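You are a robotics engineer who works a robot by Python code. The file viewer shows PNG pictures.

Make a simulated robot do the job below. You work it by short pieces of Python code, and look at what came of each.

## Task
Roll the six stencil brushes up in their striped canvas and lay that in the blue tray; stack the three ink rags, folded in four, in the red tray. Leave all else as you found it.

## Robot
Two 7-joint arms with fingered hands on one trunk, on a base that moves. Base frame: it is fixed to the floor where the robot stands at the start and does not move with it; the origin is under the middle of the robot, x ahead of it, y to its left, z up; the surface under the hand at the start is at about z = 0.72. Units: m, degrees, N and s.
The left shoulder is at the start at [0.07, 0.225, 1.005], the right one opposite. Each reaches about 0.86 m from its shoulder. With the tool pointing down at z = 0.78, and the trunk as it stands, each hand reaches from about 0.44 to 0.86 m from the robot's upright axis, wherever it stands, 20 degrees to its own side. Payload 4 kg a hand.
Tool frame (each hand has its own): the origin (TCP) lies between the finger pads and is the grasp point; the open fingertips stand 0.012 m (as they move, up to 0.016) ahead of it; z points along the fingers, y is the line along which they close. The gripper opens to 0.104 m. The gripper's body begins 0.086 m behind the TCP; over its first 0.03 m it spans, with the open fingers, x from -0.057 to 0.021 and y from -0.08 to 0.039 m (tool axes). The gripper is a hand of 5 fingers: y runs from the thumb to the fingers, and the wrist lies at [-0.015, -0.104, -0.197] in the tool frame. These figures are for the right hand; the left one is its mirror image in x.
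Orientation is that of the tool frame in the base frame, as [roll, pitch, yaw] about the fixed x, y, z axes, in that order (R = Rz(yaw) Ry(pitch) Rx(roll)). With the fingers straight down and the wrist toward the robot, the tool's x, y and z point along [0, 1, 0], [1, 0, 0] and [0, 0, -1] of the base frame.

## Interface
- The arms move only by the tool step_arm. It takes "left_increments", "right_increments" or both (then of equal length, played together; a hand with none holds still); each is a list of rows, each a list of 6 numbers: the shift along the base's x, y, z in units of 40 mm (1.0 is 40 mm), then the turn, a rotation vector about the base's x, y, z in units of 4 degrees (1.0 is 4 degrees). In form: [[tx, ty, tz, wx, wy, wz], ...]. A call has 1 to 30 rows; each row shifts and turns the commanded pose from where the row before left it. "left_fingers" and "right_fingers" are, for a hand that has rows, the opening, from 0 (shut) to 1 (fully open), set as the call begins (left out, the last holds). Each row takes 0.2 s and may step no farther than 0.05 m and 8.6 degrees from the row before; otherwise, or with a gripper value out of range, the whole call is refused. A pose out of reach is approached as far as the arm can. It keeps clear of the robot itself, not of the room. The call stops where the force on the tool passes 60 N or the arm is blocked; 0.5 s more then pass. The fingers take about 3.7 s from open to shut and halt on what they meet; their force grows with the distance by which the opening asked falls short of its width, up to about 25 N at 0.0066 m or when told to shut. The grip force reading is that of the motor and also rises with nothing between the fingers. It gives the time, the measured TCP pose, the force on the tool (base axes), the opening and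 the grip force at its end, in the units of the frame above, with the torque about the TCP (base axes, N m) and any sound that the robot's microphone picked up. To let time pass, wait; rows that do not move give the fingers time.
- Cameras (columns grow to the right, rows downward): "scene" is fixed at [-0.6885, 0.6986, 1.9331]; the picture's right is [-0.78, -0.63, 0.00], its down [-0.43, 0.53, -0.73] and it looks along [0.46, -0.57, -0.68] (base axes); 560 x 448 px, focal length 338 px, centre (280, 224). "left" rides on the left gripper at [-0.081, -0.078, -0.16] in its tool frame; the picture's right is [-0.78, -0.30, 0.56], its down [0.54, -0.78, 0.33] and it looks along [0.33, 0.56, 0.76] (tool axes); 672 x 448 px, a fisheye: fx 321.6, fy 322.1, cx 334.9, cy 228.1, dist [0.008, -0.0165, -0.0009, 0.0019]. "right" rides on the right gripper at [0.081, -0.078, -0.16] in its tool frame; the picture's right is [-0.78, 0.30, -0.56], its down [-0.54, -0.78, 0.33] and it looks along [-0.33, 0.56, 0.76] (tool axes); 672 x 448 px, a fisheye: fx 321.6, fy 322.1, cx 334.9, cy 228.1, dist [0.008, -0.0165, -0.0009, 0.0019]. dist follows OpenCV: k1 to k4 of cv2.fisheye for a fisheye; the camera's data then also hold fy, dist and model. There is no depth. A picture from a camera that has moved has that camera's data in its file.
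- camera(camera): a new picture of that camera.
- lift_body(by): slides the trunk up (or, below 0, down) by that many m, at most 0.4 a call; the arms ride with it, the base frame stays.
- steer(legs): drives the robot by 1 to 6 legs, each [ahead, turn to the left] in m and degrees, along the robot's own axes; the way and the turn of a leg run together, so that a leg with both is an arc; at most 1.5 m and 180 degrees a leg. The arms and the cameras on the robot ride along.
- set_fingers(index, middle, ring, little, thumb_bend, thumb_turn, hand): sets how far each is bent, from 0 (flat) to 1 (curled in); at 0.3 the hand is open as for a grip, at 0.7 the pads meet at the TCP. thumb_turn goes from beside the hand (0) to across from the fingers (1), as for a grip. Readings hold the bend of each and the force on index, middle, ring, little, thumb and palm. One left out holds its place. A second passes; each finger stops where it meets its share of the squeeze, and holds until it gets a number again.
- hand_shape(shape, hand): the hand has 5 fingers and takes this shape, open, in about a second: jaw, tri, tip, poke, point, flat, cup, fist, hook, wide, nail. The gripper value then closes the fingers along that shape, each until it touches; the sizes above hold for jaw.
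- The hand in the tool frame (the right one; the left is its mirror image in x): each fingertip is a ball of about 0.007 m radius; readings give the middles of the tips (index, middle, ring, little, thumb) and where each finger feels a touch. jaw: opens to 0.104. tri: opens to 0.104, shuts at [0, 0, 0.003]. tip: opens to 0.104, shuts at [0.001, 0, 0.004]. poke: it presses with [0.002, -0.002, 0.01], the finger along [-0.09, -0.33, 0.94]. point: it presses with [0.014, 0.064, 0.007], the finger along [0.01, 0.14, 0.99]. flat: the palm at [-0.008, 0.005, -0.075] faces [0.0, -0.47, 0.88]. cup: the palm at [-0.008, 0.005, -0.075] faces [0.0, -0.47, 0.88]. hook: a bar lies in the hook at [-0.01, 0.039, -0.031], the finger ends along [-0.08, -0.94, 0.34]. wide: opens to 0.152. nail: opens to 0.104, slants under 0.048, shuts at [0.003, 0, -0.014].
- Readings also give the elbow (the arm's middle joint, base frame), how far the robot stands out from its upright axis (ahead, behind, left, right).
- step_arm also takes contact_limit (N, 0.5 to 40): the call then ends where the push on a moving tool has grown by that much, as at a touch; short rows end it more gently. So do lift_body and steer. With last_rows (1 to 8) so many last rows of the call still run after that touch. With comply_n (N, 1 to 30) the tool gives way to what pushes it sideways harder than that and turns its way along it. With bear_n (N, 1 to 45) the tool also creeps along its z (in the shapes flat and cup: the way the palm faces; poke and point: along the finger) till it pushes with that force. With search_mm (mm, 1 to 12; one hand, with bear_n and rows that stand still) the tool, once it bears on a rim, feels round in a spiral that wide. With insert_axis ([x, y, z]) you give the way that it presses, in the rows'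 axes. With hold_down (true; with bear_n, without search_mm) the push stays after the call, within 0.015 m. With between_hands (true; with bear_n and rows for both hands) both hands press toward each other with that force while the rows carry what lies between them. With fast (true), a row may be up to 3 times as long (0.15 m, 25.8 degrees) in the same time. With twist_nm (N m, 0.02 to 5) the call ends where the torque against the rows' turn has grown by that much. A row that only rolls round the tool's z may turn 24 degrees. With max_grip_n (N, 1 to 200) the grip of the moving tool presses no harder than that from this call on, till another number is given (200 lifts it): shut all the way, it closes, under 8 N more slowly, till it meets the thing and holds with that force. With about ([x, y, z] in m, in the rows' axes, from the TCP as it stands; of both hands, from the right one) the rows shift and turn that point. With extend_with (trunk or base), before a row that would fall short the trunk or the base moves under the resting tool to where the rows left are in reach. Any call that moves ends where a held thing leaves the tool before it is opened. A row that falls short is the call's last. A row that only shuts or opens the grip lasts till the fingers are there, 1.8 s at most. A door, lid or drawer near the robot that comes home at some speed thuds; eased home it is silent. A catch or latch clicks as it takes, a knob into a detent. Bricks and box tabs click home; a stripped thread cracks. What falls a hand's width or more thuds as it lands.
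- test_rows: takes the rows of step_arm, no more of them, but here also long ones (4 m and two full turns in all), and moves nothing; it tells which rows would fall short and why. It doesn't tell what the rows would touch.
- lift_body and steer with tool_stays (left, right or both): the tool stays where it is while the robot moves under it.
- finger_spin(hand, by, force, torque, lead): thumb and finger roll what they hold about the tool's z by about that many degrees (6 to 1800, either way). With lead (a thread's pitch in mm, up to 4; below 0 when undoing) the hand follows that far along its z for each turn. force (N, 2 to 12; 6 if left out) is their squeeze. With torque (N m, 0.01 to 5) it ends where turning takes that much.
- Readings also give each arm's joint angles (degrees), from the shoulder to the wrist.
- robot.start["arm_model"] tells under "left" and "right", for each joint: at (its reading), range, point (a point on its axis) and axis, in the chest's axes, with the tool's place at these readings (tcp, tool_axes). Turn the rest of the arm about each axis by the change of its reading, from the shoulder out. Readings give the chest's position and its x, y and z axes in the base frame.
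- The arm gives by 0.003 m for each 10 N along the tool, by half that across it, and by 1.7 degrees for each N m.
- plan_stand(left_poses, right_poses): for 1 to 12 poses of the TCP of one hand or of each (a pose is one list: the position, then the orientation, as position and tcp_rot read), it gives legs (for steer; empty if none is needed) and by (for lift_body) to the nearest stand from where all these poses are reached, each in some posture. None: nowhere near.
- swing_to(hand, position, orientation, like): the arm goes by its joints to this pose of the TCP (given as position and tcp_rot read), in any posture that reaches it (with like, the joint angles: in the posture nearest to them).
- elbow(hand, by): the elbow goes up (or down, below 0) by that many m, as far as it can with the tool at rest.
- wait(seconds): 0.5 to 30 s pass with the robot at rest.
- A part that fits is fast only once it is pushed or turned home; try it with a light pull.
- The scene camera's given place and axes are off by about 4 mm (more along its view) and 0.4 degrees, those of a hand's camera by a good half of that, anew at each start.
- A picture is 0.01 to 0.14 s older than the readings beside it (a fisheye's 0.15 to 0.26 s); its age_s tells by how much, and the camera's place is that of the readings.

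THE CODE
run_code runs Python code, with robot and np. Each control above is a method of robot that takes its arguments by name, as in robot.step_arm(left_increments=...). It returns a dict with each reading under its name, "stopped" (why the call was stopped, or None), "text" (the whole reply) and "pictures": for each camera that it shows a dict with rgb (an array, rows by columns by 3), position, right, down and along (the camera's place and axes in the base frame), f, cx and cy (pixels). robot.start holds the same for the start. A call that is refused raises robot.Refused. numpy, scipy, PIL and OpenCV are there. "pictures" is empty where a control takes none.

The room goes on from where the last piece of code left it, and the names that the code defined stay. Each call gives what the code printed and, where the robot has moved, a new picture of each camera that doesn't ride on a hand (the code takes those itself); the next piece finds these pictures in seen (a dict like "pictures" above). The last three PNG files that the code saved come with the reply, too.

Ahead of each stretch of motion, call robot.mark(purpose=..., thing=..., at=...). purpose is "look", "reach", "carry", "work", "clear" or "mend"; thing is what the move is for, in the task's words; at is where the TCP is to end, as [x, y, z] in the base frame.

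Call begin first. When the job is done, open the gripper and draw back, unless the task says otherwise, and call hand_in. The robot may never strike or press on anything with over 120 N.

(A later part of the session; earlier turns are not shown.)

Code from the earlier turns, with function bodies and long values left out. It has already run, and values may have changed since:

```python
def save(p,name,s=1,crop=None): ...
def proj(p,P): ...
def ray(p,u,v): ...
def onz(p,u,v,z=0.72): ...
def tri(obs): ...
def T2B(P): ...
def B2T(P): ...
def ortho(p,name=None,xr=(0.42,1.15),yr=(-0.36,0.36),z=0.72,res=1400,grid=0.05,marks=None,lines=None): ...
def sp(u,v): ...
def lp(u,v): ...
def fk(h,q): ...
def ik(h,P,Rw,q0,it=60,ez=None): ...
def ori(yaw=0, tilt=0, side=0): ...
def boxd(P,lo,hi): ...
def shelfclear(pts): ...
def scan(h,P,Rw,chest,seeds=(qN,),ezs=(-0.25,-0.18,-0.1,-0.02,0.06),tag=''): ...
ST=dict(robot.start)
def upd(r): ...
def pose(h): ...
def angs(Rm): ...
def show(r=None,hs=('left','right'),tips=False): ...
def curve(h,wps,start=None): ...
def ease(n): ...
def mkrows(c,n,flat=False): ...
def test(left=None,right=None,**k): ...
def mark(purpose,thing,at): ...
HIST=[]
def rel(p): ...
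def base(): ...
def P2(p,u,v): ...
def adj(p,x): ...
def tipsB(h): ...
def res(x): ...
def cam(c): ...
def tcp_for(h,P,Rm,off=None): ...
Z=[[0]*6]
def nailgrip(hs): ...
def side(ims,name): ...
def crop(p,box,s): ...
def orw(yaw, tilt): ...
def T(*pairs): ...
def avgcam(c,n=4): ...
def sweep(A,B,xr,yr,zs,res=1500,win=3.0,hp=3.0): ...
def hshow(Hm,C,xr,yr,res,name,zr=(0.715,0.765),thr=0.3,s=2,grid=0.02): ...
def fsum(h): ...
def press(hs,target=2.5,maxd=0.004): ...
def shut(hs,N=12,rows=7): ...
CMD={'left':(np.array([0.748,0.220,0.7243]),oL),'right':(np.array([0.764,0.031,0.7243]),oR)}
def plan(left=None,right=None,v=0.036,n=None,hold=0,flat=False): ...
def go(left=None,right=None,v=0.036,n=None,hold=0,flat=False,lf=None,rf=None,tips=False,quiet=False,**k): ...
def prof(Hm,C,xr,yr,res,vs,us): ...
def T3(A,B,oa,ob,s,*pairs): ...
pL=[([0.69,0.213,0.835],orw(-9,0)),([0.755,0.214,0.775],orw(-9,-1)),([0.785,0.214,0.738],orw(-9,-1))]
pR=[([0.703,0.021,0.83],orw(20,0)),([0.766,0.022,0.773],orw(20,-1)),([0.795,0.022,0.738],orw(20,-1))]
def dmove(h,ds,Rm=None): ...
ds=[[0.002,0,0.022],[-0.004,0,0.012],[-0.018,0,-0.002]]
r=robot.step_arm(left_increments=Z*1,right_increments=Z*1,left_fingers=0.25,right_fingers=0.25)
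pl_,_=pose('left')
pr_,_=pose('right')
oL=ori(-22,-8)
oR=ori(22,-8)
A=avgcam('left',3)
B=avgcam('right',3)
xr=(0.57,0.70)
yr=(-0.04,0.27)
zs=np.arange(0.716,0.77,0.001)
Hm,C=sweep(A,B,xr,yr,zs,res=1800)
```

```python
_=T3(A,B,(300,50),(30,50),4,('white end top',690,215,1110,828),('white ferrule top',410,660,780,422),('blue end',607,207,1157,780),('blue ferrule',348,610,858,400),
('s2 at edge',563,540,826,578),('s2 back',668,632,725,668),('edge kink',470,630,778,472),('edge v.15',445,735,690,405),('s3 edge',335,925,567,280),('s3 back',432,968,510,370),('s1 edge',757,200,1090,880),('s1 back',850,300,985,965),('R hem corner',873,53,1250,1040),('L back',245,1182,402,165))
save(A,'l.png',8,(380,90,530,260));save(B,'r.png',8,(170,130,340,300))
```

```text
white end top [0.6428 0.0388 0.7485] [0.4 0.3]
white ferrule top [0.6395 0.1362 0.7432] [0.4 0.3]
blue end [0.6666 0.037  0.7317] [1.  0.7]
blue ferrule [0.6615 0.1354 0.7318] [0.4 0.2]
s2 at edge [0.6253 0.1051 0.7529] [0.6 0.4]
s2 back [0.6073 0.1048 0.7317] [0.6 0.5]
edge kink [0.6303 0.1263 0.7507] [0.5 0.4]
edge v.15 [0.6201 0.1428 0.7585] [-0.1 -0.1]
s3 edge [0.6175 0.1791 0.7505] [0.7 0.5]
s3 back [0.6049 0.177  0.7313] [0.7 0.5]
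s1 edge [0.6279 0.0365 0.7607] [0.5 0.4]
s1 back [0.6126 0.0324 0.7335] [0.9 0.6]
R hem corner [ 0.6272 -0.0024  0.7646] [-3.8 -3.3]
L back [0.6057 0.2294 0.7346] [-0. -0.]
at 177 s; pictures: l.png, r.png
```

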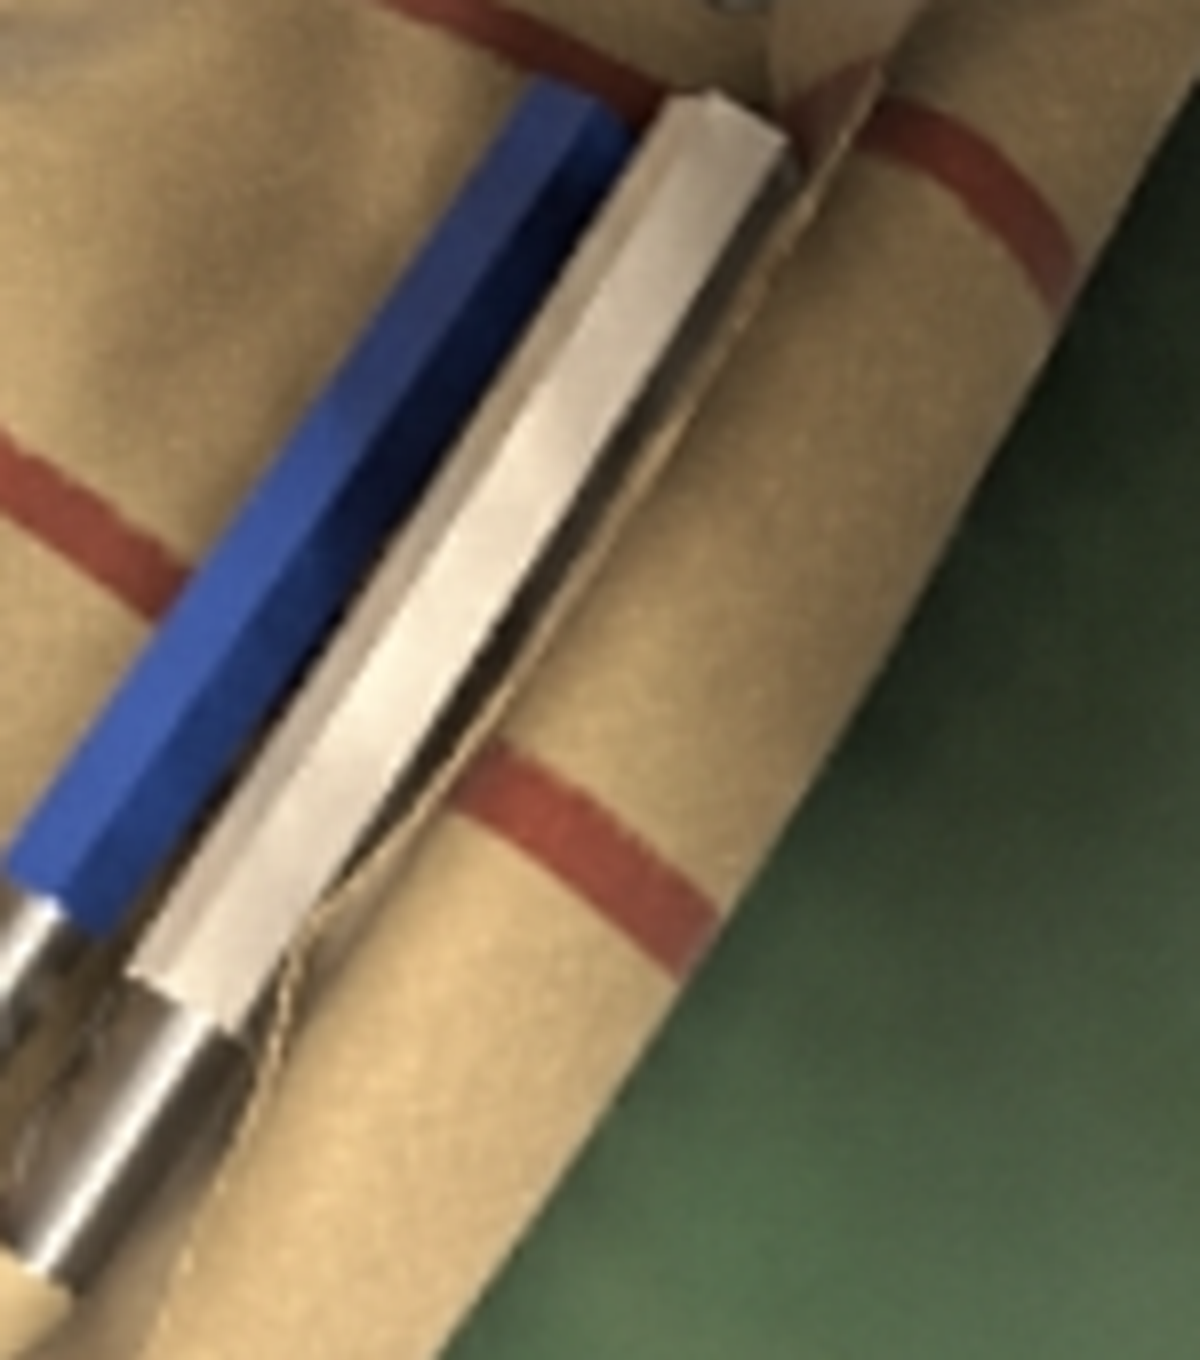

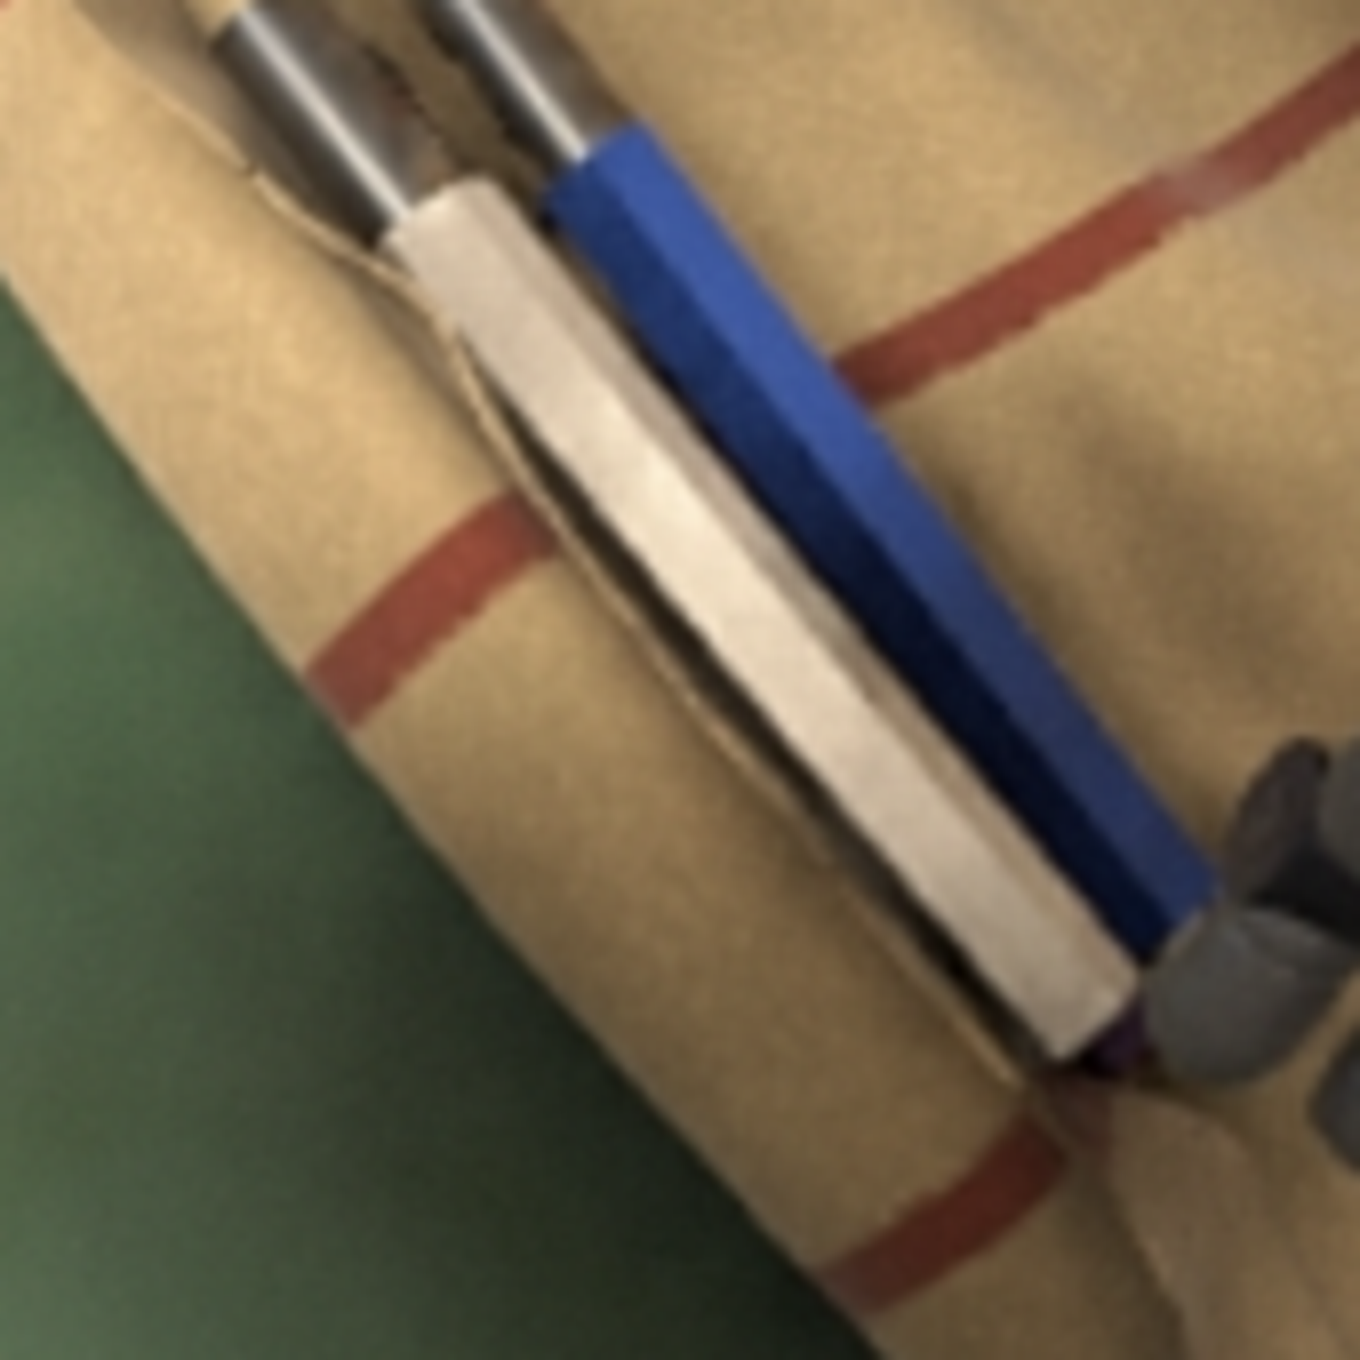

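```python
_=T3(A,B,(300,50),(30,50),4,('s1 edge right',760,195,1107,918),('s1 edge left',724,258,1078,868))
Bold=[p for c,p in HIST if c=='right'][-2];print(B2T(Bold['position']),B2T(B['position']))
def curve_tri(p1,pts1,p2,pts2):
    pts2=np.array(pts2,float);t=np.r_[0,np.cumsum(np.linalg.norm(np.diff(pts2,axis=0),axis=1))];tt=np.linspace(0,t[-1],300)
    c2=np.stack([np.interp(tt,t,pts2[:,0]),np.interp(tt,t,pts2[:,1])],1)
    for q in pts1:
        best=None
        for w in c2:
            X,e=tri([(p1,*q),(p2,*w)]);er=np.hypot(*(proj(p1,X)-q))
            if 0.71<X[2]<0.79 and (best is None or er<best[0]):best=(er,X)
        print(np.round(B2T(best[1]),4),round(best[0],2))
e_now=[(170+(u+.5)/8-.5,130+(v+.5)/8-.5) for u,v in [(255,175),(340,255),(420,300),(480,410),(560,545),(700,710),(850,890),(1015,1080)]]
curve_tri(B,e_now,Bold,[(u/2-.25,v/2-.25) for u,v in [(0,583),(18,605),(30,650),(55,680),(75,710),(105,752),(150,800),(230,862),(285,895)]])
save(A,'l.png',10,(460,40,560,140));save(Bold,'r.png',5,(0,240,230,448))
```

```text
s1 edge right [0.6351 0.0252 0.7422] [1.6 1. ]
s1 edge left [0.6424 0.0331 0.7259] [0.3 0.2]
[0.67665871 0.07165556 0.90324415] [0.54090467 0.07554442 0.96015973]
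[0.6264 0.1436 0.7378] 7.47
[0.628  0.1363 0.7427] 0.91
[0.6305 0.1284 0.7468] 0.08
[0.6281 0.1162 0.7491] 0.09
[0.6284 0.1026 0.7453] 0.04
[0.6293 0.0831 0.7471] 0.02
[0.6317 0.062  0.7443] 0.1
[0.6355 0.0382 0.7395] 0.05
at 177 s; pictures: l.png, r.png
```

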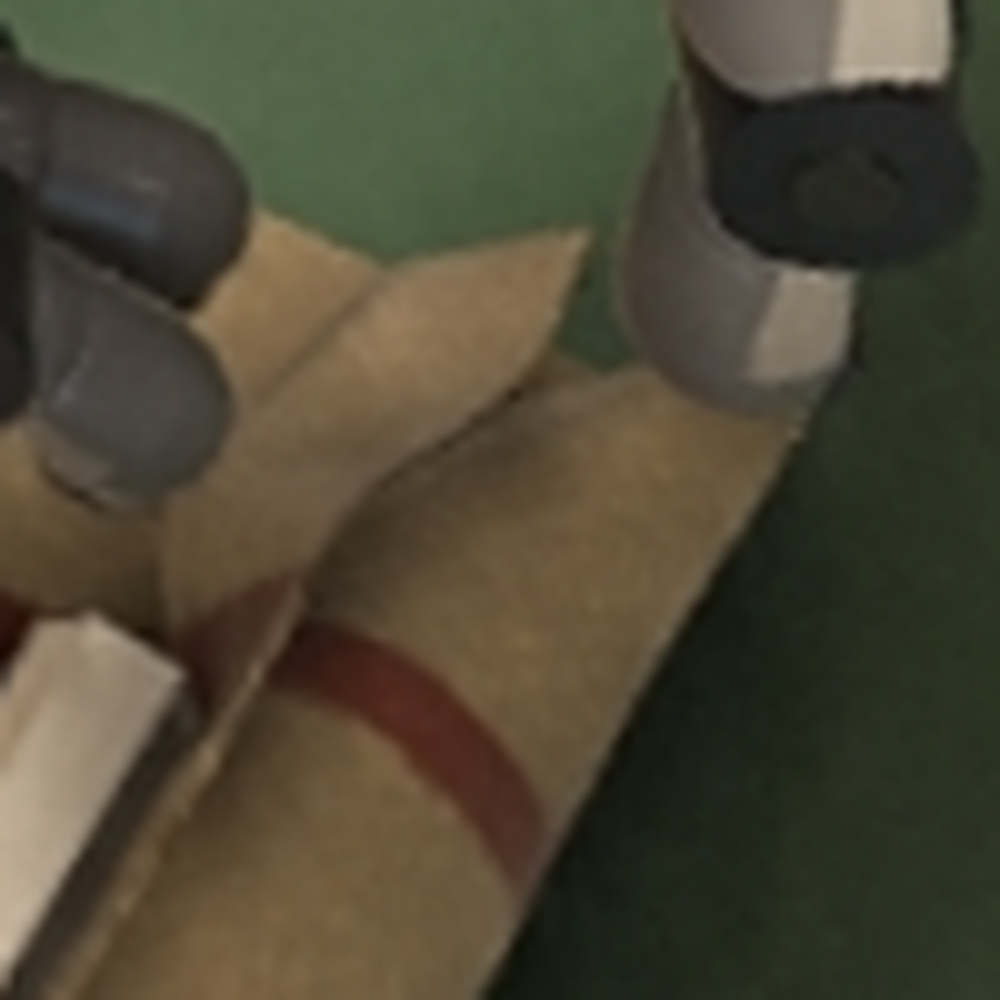

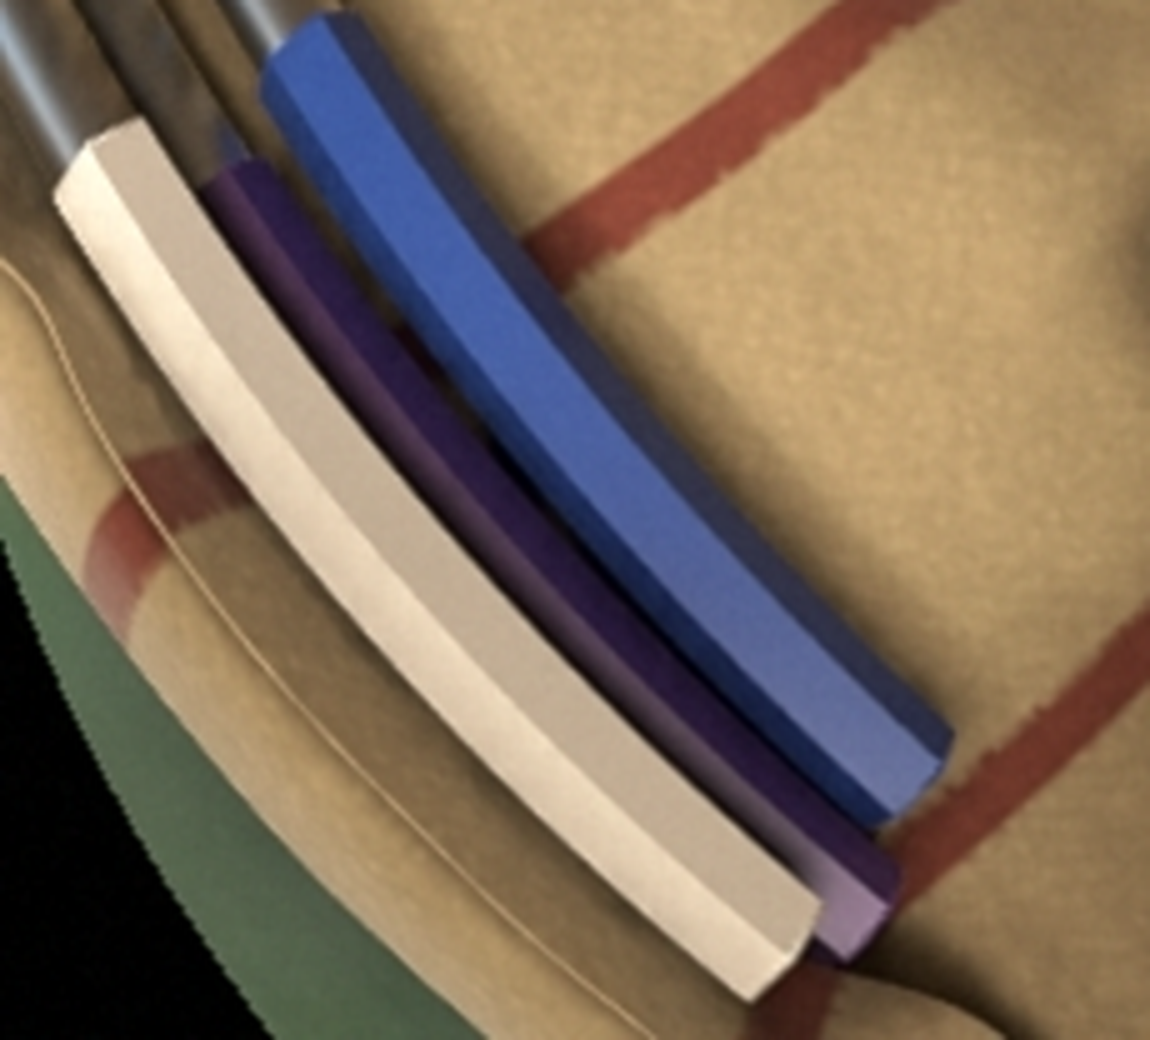

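```python
s=cam('scene'); a=cam('left'); b=cam('right')
save(a,'l.png',2); save(b,'r.png',2); save(s,'s.png',2)
print(pose('left'),pose('right'))
```

```text
(array([0.62422939, 0.19472729, 0.7848    ]), array([[ 0.37136784,  0.91989533, -0.12600999],
       [ 0.92848583, -0.36793188,  0.0504004 ],
       [ 0.        , -0.13571557, -0.99074784]])) (array([0.62407688, 0.02194874, 0.7847    ]), array([[-0.37459746,  0.91802493, -0.13002677],
       [ 0.92716126,  0.37194104, -0.04507615],
       [ 0.00698126, -0.1374412 , -0.99048533]]))
at 177 s; pictures: l.png, r.png, s.png
```

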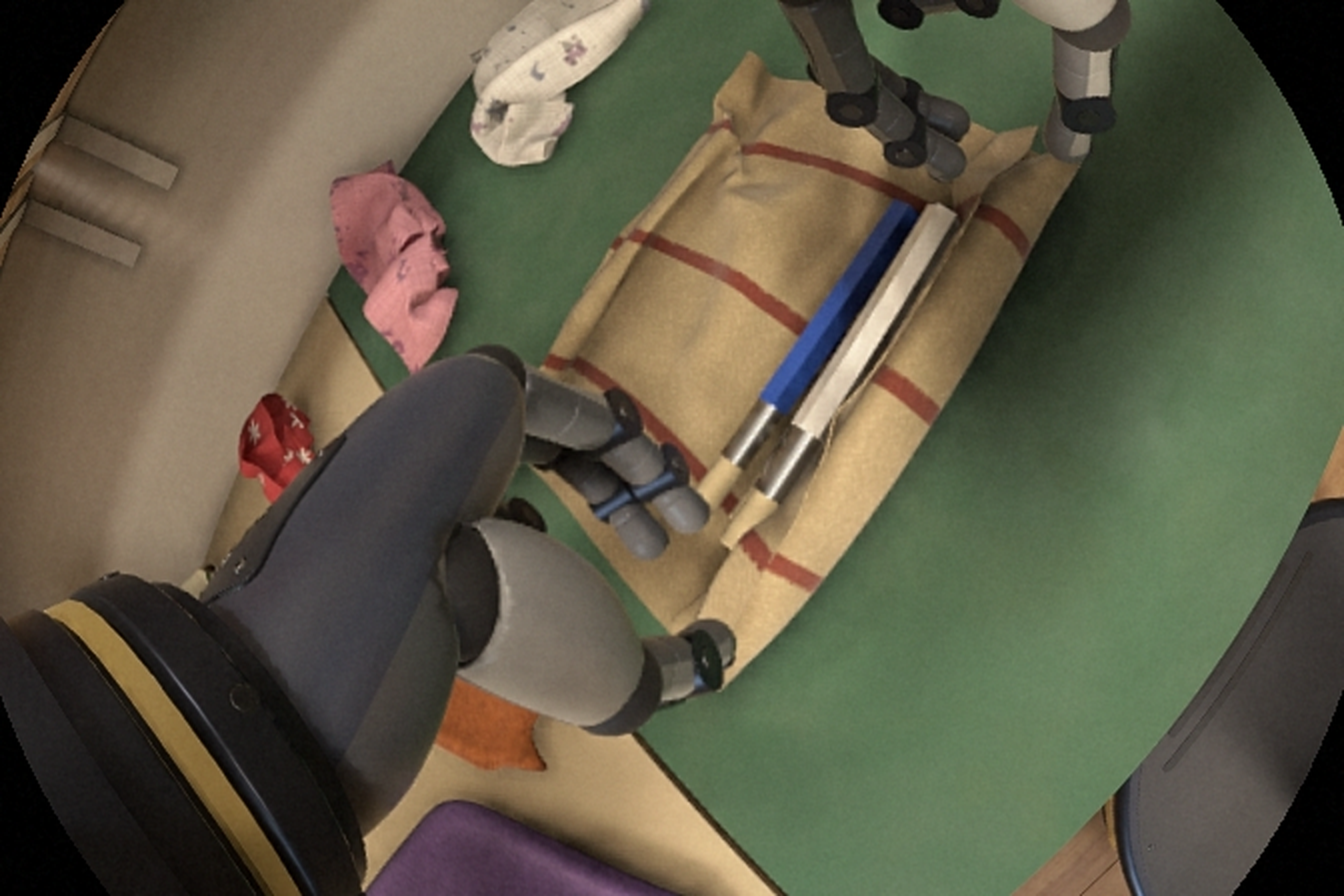

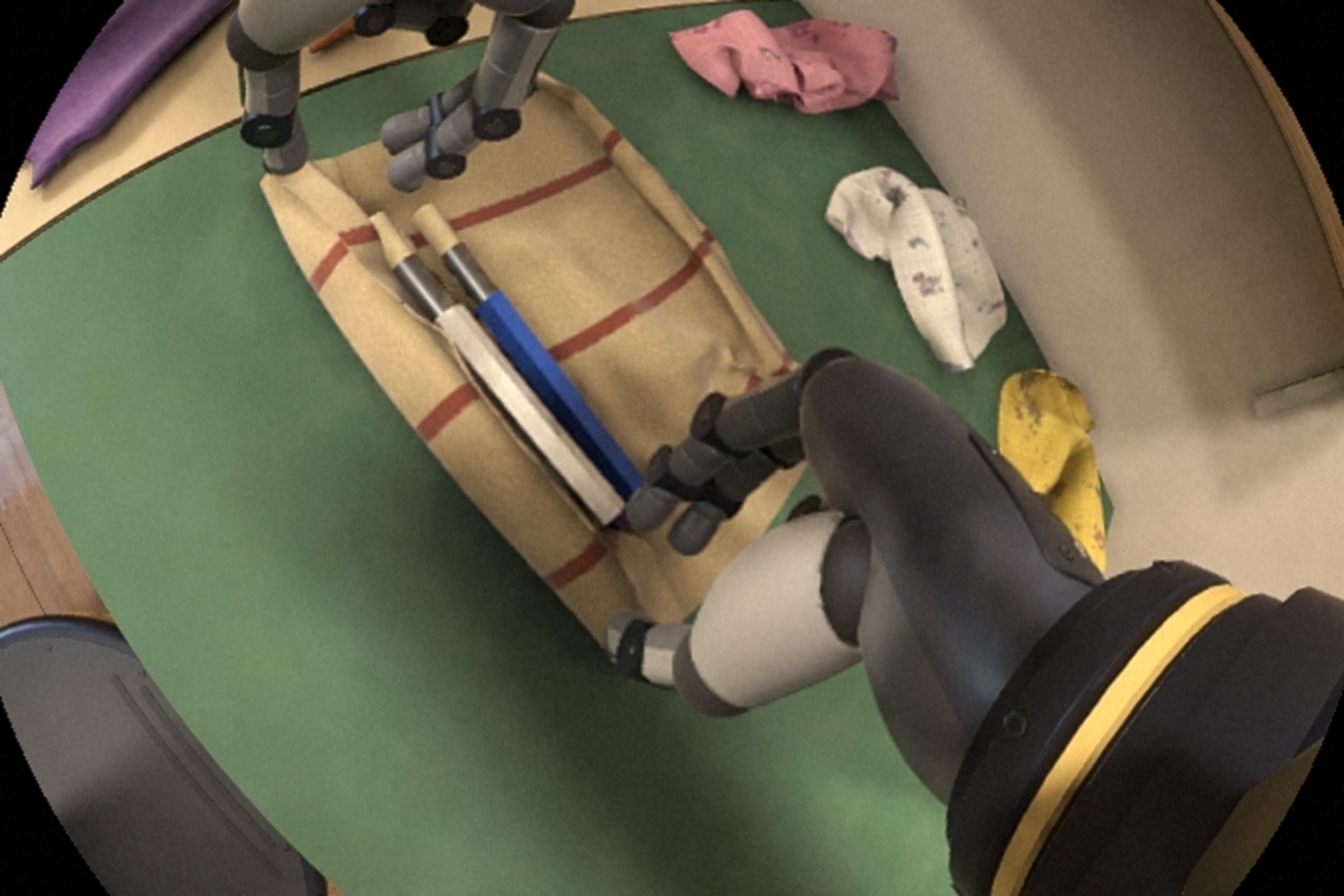

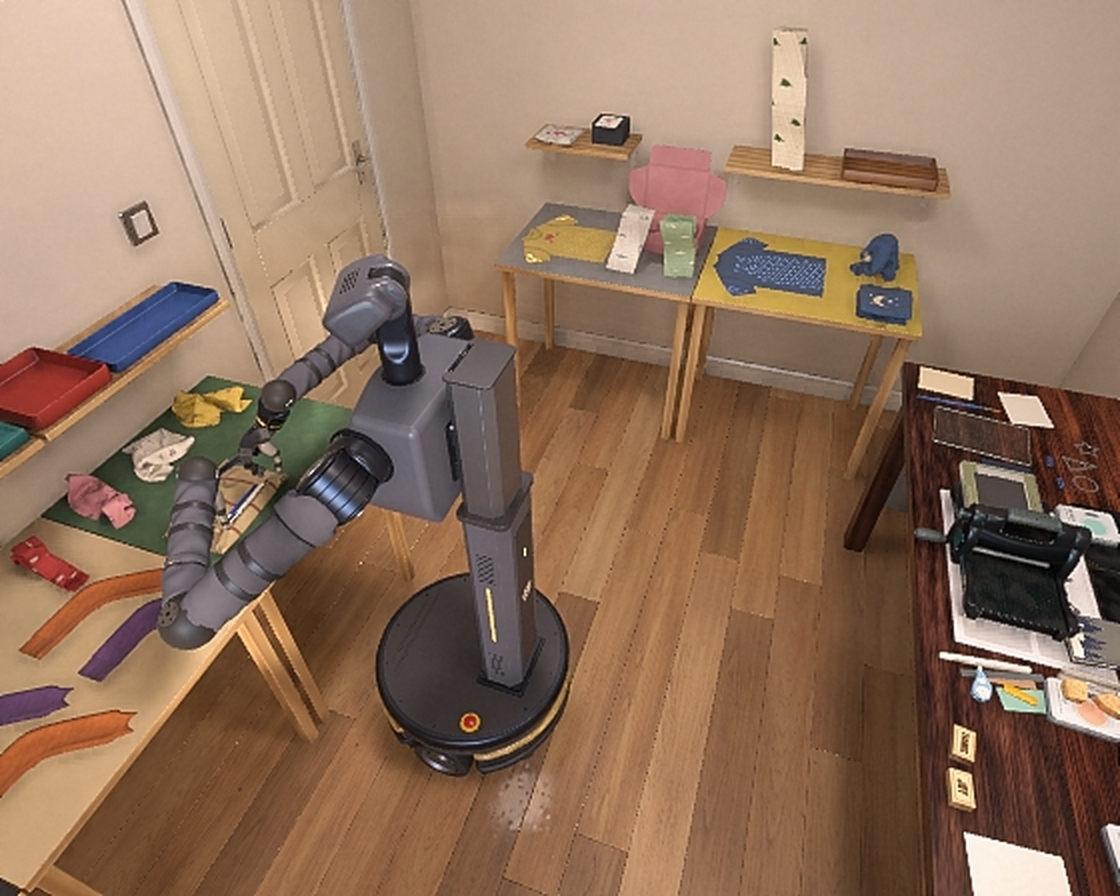

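```python
a=avgcam('left',4); b=avgcam('right',4)
ortho(a,'oa.png',xr=(0.56,0.86),yr=(-0.06,0.28),z=0.7215,res=1100,grid=0.02)
ortho(b,'ob.png',xr=(0.56,0.86),yr=(-0.06,0.28),z=0.7215,res=1100,grid=0.02)
```

```text
at 177 s; pictures: oa.png, ob.png
```

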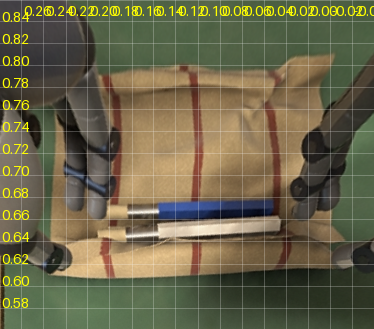

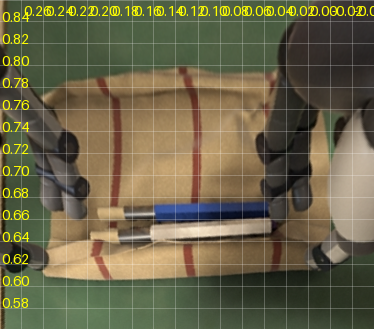

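```python
import time
from PIL import Image
def zc(p,box,s):
    x0,y0,x1,y1=box
    im=np.clip(p['rgb'],0,255).astype(np.uint8)[y0:y1,x0:x1]
    return Image.fromarray(im).resize(((x1-x0)*s,(y1-y0)*s),Image.BICUBIC)
def hcat(ims,name):
    W=sum(i.width for i in ims);H=max(i.height for i in ims);o=Image.new('RGB',(W,H));x=0
    for i in ims:o.paste(i,(x,0));x+=i.width
    o.save(name)
hcat([zc(a,(440,40,560,160),6),zc(b,(255,230,375,350),6)],'rightend.png')
hcat([zc(a,(310,235,430,355),6),zc(b,(115,55,235,175),6)],'leftend.png')
```

```text
at 177 s; pictures: rightend.png, leftend.png
```

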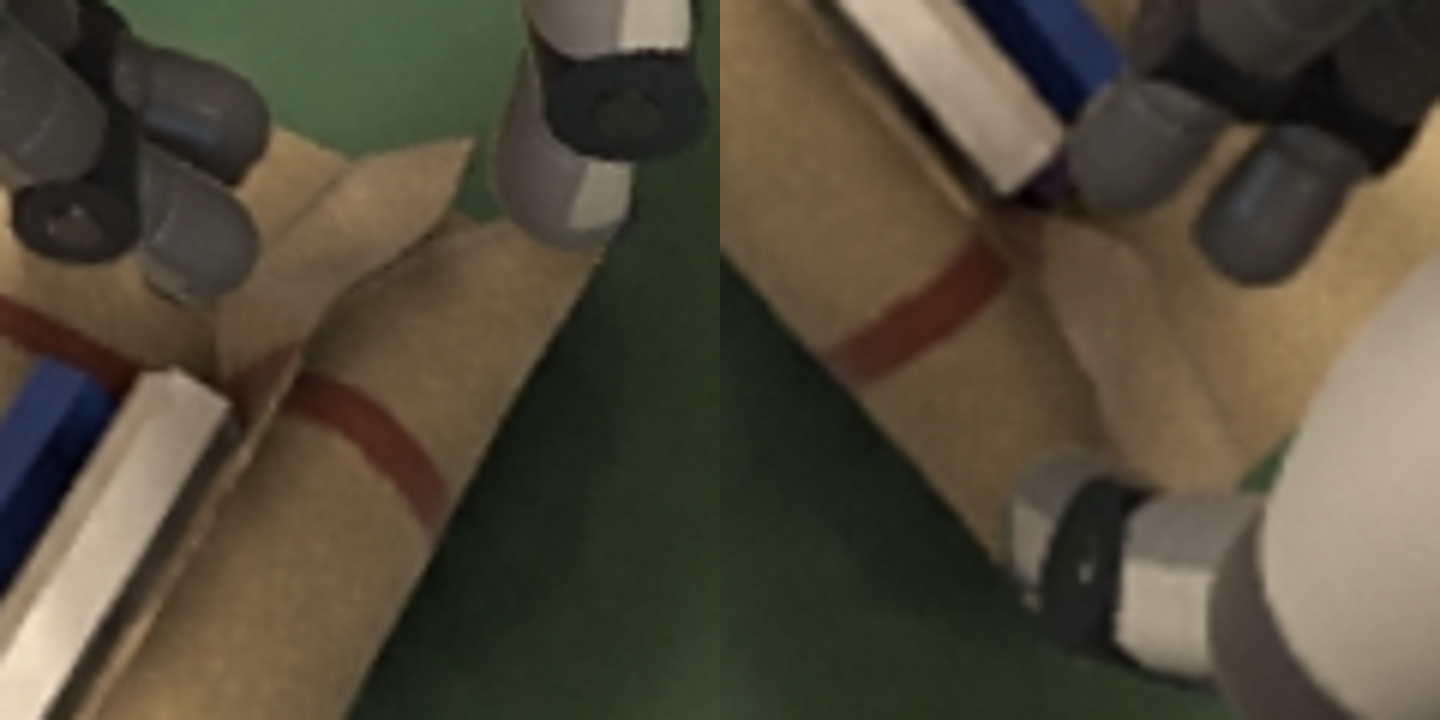

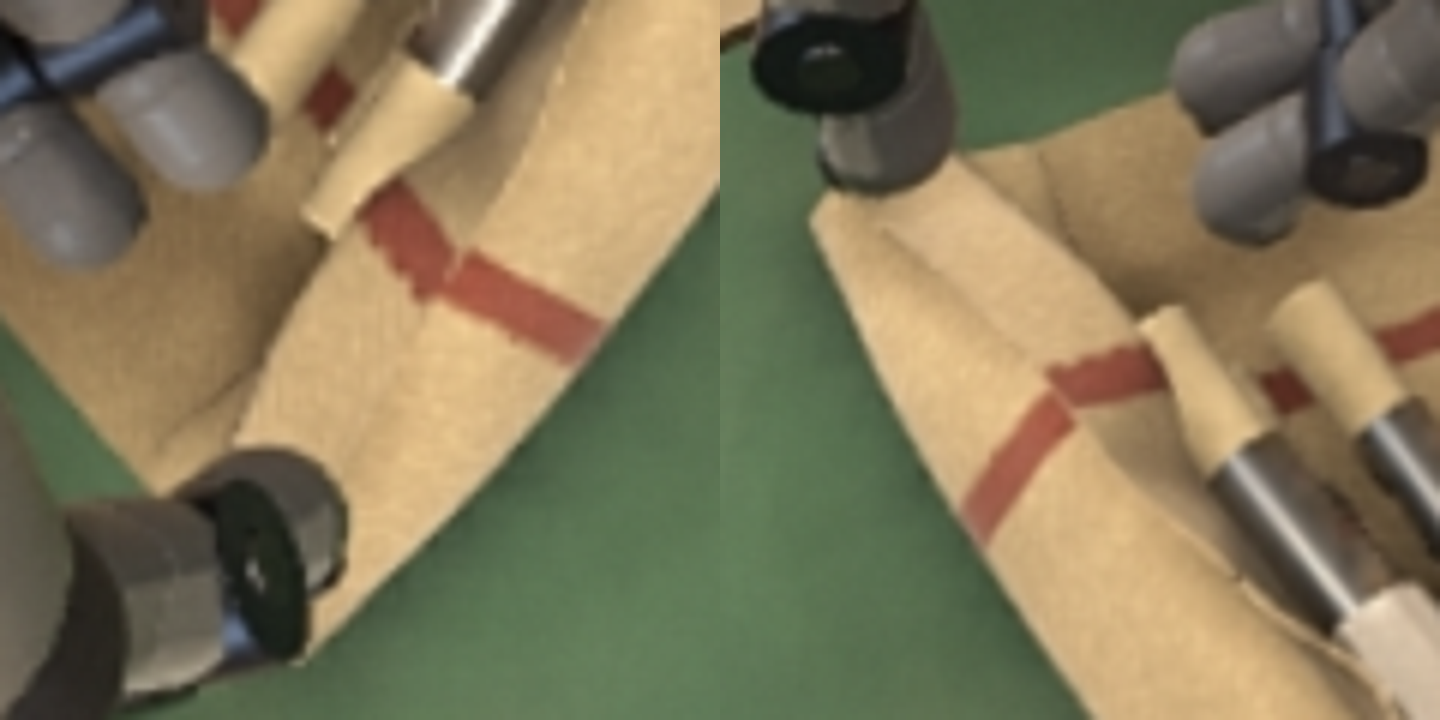

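```python
print(a['position'],b['position'])
T3(a,b,(440,40),(255,230),6,('Vfold R end',355,163,525,480),('back R',603,258,310,600),('hem edge stripe',297,350,297,238),('hump stripe front',292,392,275,250),('stripe back',440,512,115,368),('white end',200,385,315,165))
T3(a,b,(310,235),(115,55),6,('hem edge L stripe',448,275,345,395),('Vfold L stripe',380,200,440,362),('back L stripe',590,345,255,520),('white tip',318,222,442,318))
print({k:ST[k] for k in ST if 'tip' in k})
```

```text
[0.46221958 0.32011702 0.95132525] [0.48109945 0.25851139 0.96015973]
Vfold R end [ 0.6537 -0.0216  0.7197] [1.7 1.1]
back R [0.6036 0.0031 0.7585] [0.4 0.3]
hem edge stripe [0.628  0.0362 0.7627] [0.1 0.1]
hump stripe front [0.6316 0.0339 0.7481] [0.5 0.4]
stripe back [0.6105 0.0341 0.7371] [1.3 0.9]
white end [0.6426 0.0385 0.7479] [0.2 0.2]
hem edge L stripe [0.6178 0.1787 0.7496] [0.4 0.3]
Vfold L stripe [0.6313 0.178  0.7471] [0.1 0.1]
back L stripe [0.6043 0.1768 0.7331] [0.3 0.2]
white tip [0.6371 0.1857 0.7433] [0.6 0.4]
{'left_fingertips': [[-0.0097, 0.0202, 0.0041], [0.0089, 0.0197, 0.0041], [0.0255, -0.0069, -0.056], [0.0359, -0.0078, -0.0617], [-0.0002, -0.0217, 0.0028]], 'right_fingertips': [[0.0089, 0.0199, 0.0048], [-0.0084, 0.02, 0.0047], [-0.0244, -0.007, -0.0562], [-0.0371, -0.0081, -0.0622], [0.0003, -0.021, 0.003]]}
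at 177 s; pictures: none, as the robot has not moved
```

```python
a0,b0=a,b
mark('mend','striped canvas, inner edge',(0.641,0.003,0.741))
go(right=[((0.640,0.003,0.772),ori(14,-2))],v=0.02,tips=True)
time.sleep(0.3)
a=avgcam('left',4); b=avgcam('right',4)
save(a,'l.png',2); save(b,'r.png',2)
hcat([zc(a,(440,40,560,160),6),zc(b,(245,215,365,335),6)],'rightend.png')
```

```text
right [0.6404 0.0031 0.7731] [14.  -1.9  0.1] F [-0.9, -0.1, 0.4] w 0.0256 gf 0.1 [0.0, 0.1, 0.0, 0.0, 0.0, 0.0] q [  70   30  -90  111 -143   75 -108] elb [ 0.48 -0.34  1.  ]
   tips [[0.0089, 0.0199, 0.0048], [-0.0084, 0.02, 0.0047], [-0.0244, -0.007, -0.0562], [-0.0371, -0.0081, -0.0622], [0.0003, -0.021, 0.003]] [0.6, 0.6, 0.95, 0.96, 0.61, 1.0]
t 178.2
at 178 s; pictures: scene, l.png, r.png, rightend.png
```

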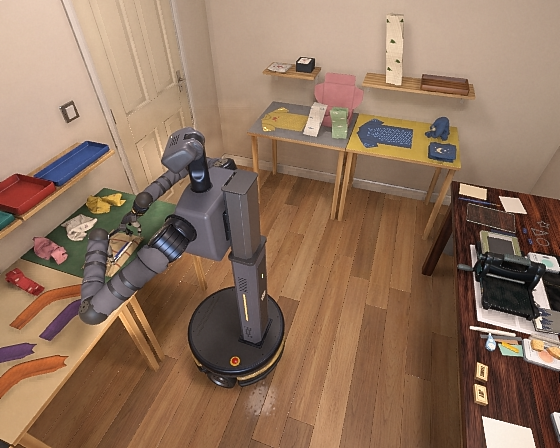

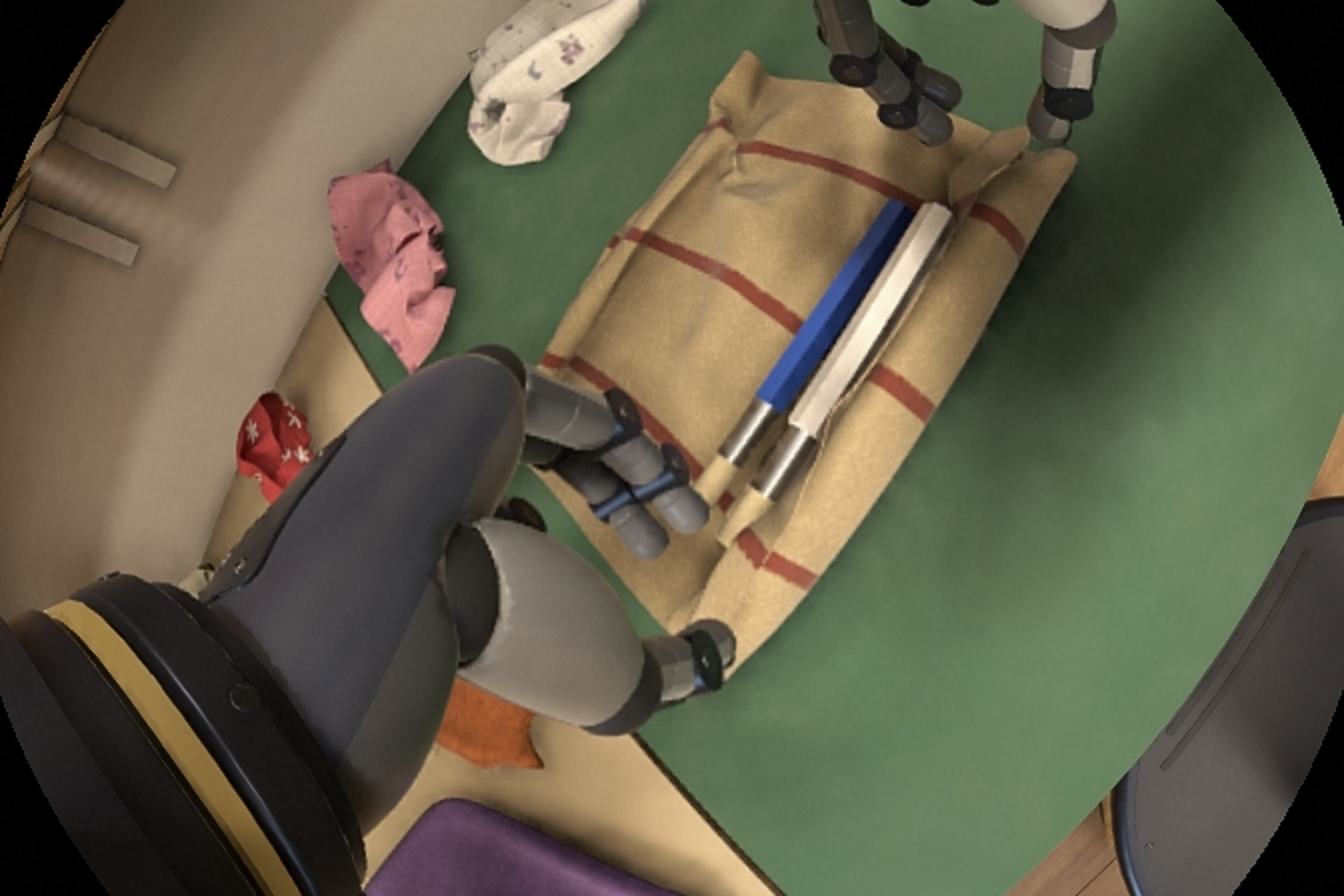

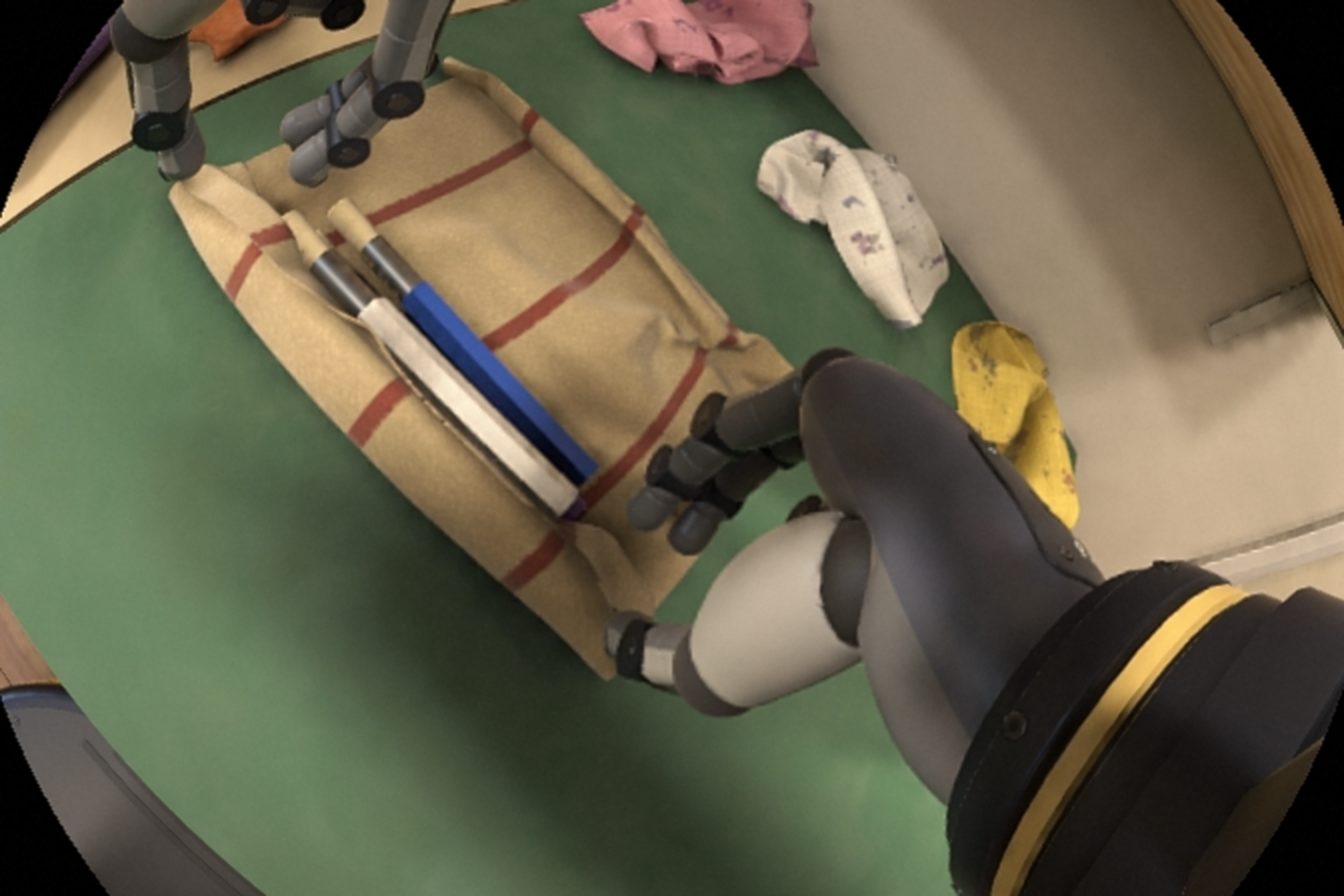

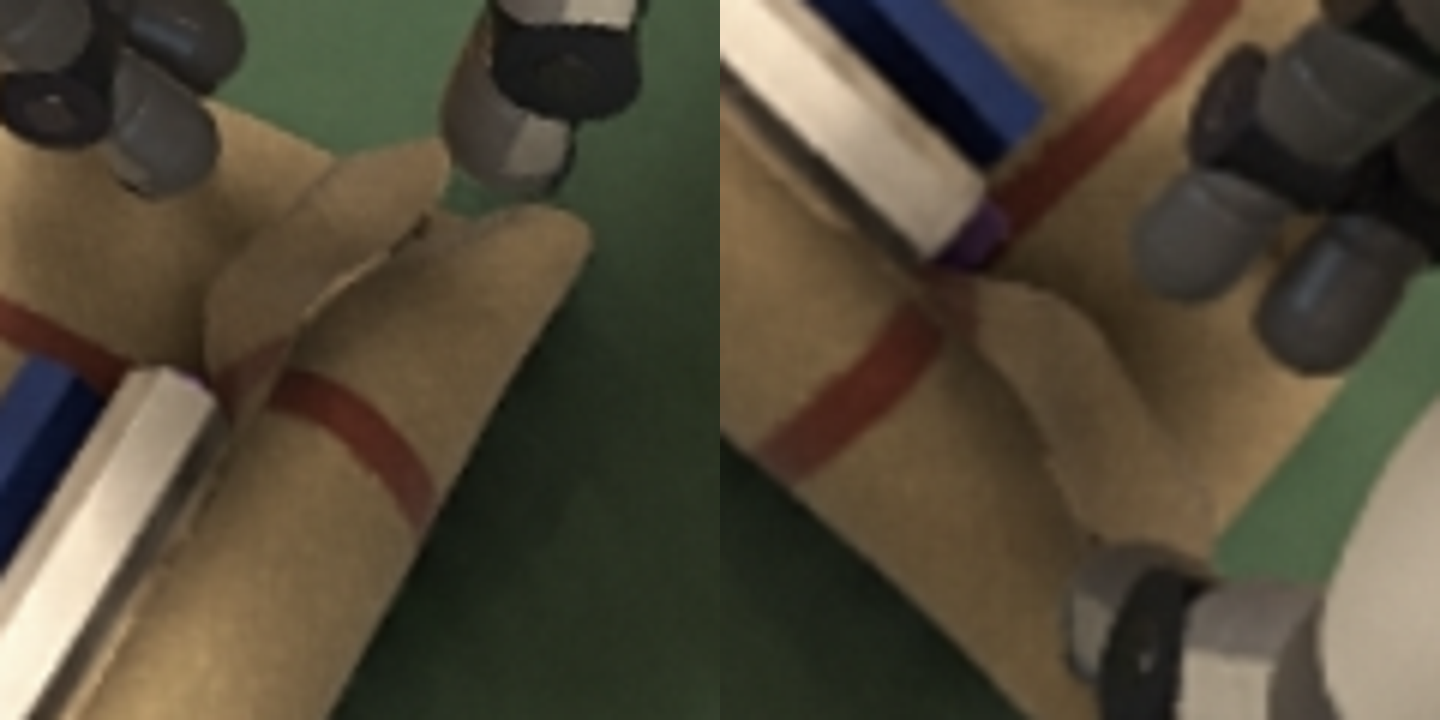

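```python
def cc(pts,o,s): return [(o[0]+(x+.5)/s-.5,o[1]+(y+.5)/s-.5) for x,y in pts]
def curvex(A,pa,B,pb):
    pb=np.array(pb,float);t=np.linspace(0,len(pb)-1,300);q=np.c_[np.interp(t,range(len(pb)),pb[:,0]),np.interp(t,range(len(pb)),pb[:,1])]
    out=[]
    for u,v in pa:
        best=None
        for x,y in q:
            X,e=tri([(A,u,v),(B,x,y)]);d=np.linalg.norm(proj(A,X)-[u,v])
            if best is None or d<best[0]:best=(d,B2T(X))
        print(np.round(best[1],4),round(best[0],2));out.append(best[1])
    return np.array(out)
print('edge')
curvex(a,cc([(443,195),(400,235),(340,280),(300,325),(290,360),(250,410)],(440,40),6),b,cc([(375,540),(350,490),(325,435),(295,380),(258,340),(220,310),(150,250)],(245,215),6))
print('fold')
curvex(a,cc([(335,163),(270,220),(215,280),(207,330)],(440,40),6),b,cc([(495,550),(480,480),(430,410),(370,320),(320,288),(260,275)],(245,215),6))
T3(a,b,(440,40),(245,215),6,('white end',185,385,235,222),('stripe back',428,512,55,460))
```

```text
edge
[0.6277 0.002  0.7561] 1.68
[ 0.6404 -0.0074  0.7288] 0.63
[ 0.6515 -0.0068  0.7111] 0.04
[ 0.6657 -0.0128  0.6825] 0.03
[ 0.6882 -0.0358  0.6272] 0.03
[ 0.7192 -0.0551  0.5598] 0.03
fold
[ 0.6606 -0.0237  0.7155] 0.04
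[ 0.6854 -0.0355  0.6735] 0.04
[ 0.7097 -0.0438  0.6304] 0.03
[ 0.7841 -0.1175  0.4713] 0.03
white end [0.6519 0.0336 0.738 ] [-2.1 -1.8]
stripe back [0.618  0.03   0.7289] [-2.1 -1.7]
at 178 s; pictures: none, as the robot has not moved
```

```python
go(right=[((0.6445,0.003,0.7395),ori(12,-2))],v=0.015,hold=1,tips=True)
time.sleep(0.3)
a=avgcam('left',3); b=avgcam('right',3)
hcat([zc(a,(440,40,560,160),6),zc(b,(255,215,375,335),6)],'rightend.png')
```

```text
right [0.6448 0.003  0.7385] [12.2 -1.9 -0.5] F [-1.1, -1.2, 0.0] w 0.0256 gf 0.1 [0.0, 0.0, 0.0, 0.0, 0.1, 0.0] q [  67   28  -92  107 -147   73 -106] elb [ 0.48 -0.33  0.98]
   tips [[0.0089, 0.0199, 0.0048], [-0.0084, 0.02, 0.0047], [-0.0244, -0.007, -0.0562], [-0.0371, -0.0081, -0.0622], [0.0003, -0.021, 0.003]] [0.6, 0.6, 0.95, 0.96, 0.61, 1.0]
t 179.1
at 179 s; pictures: scene, rightend.png
```

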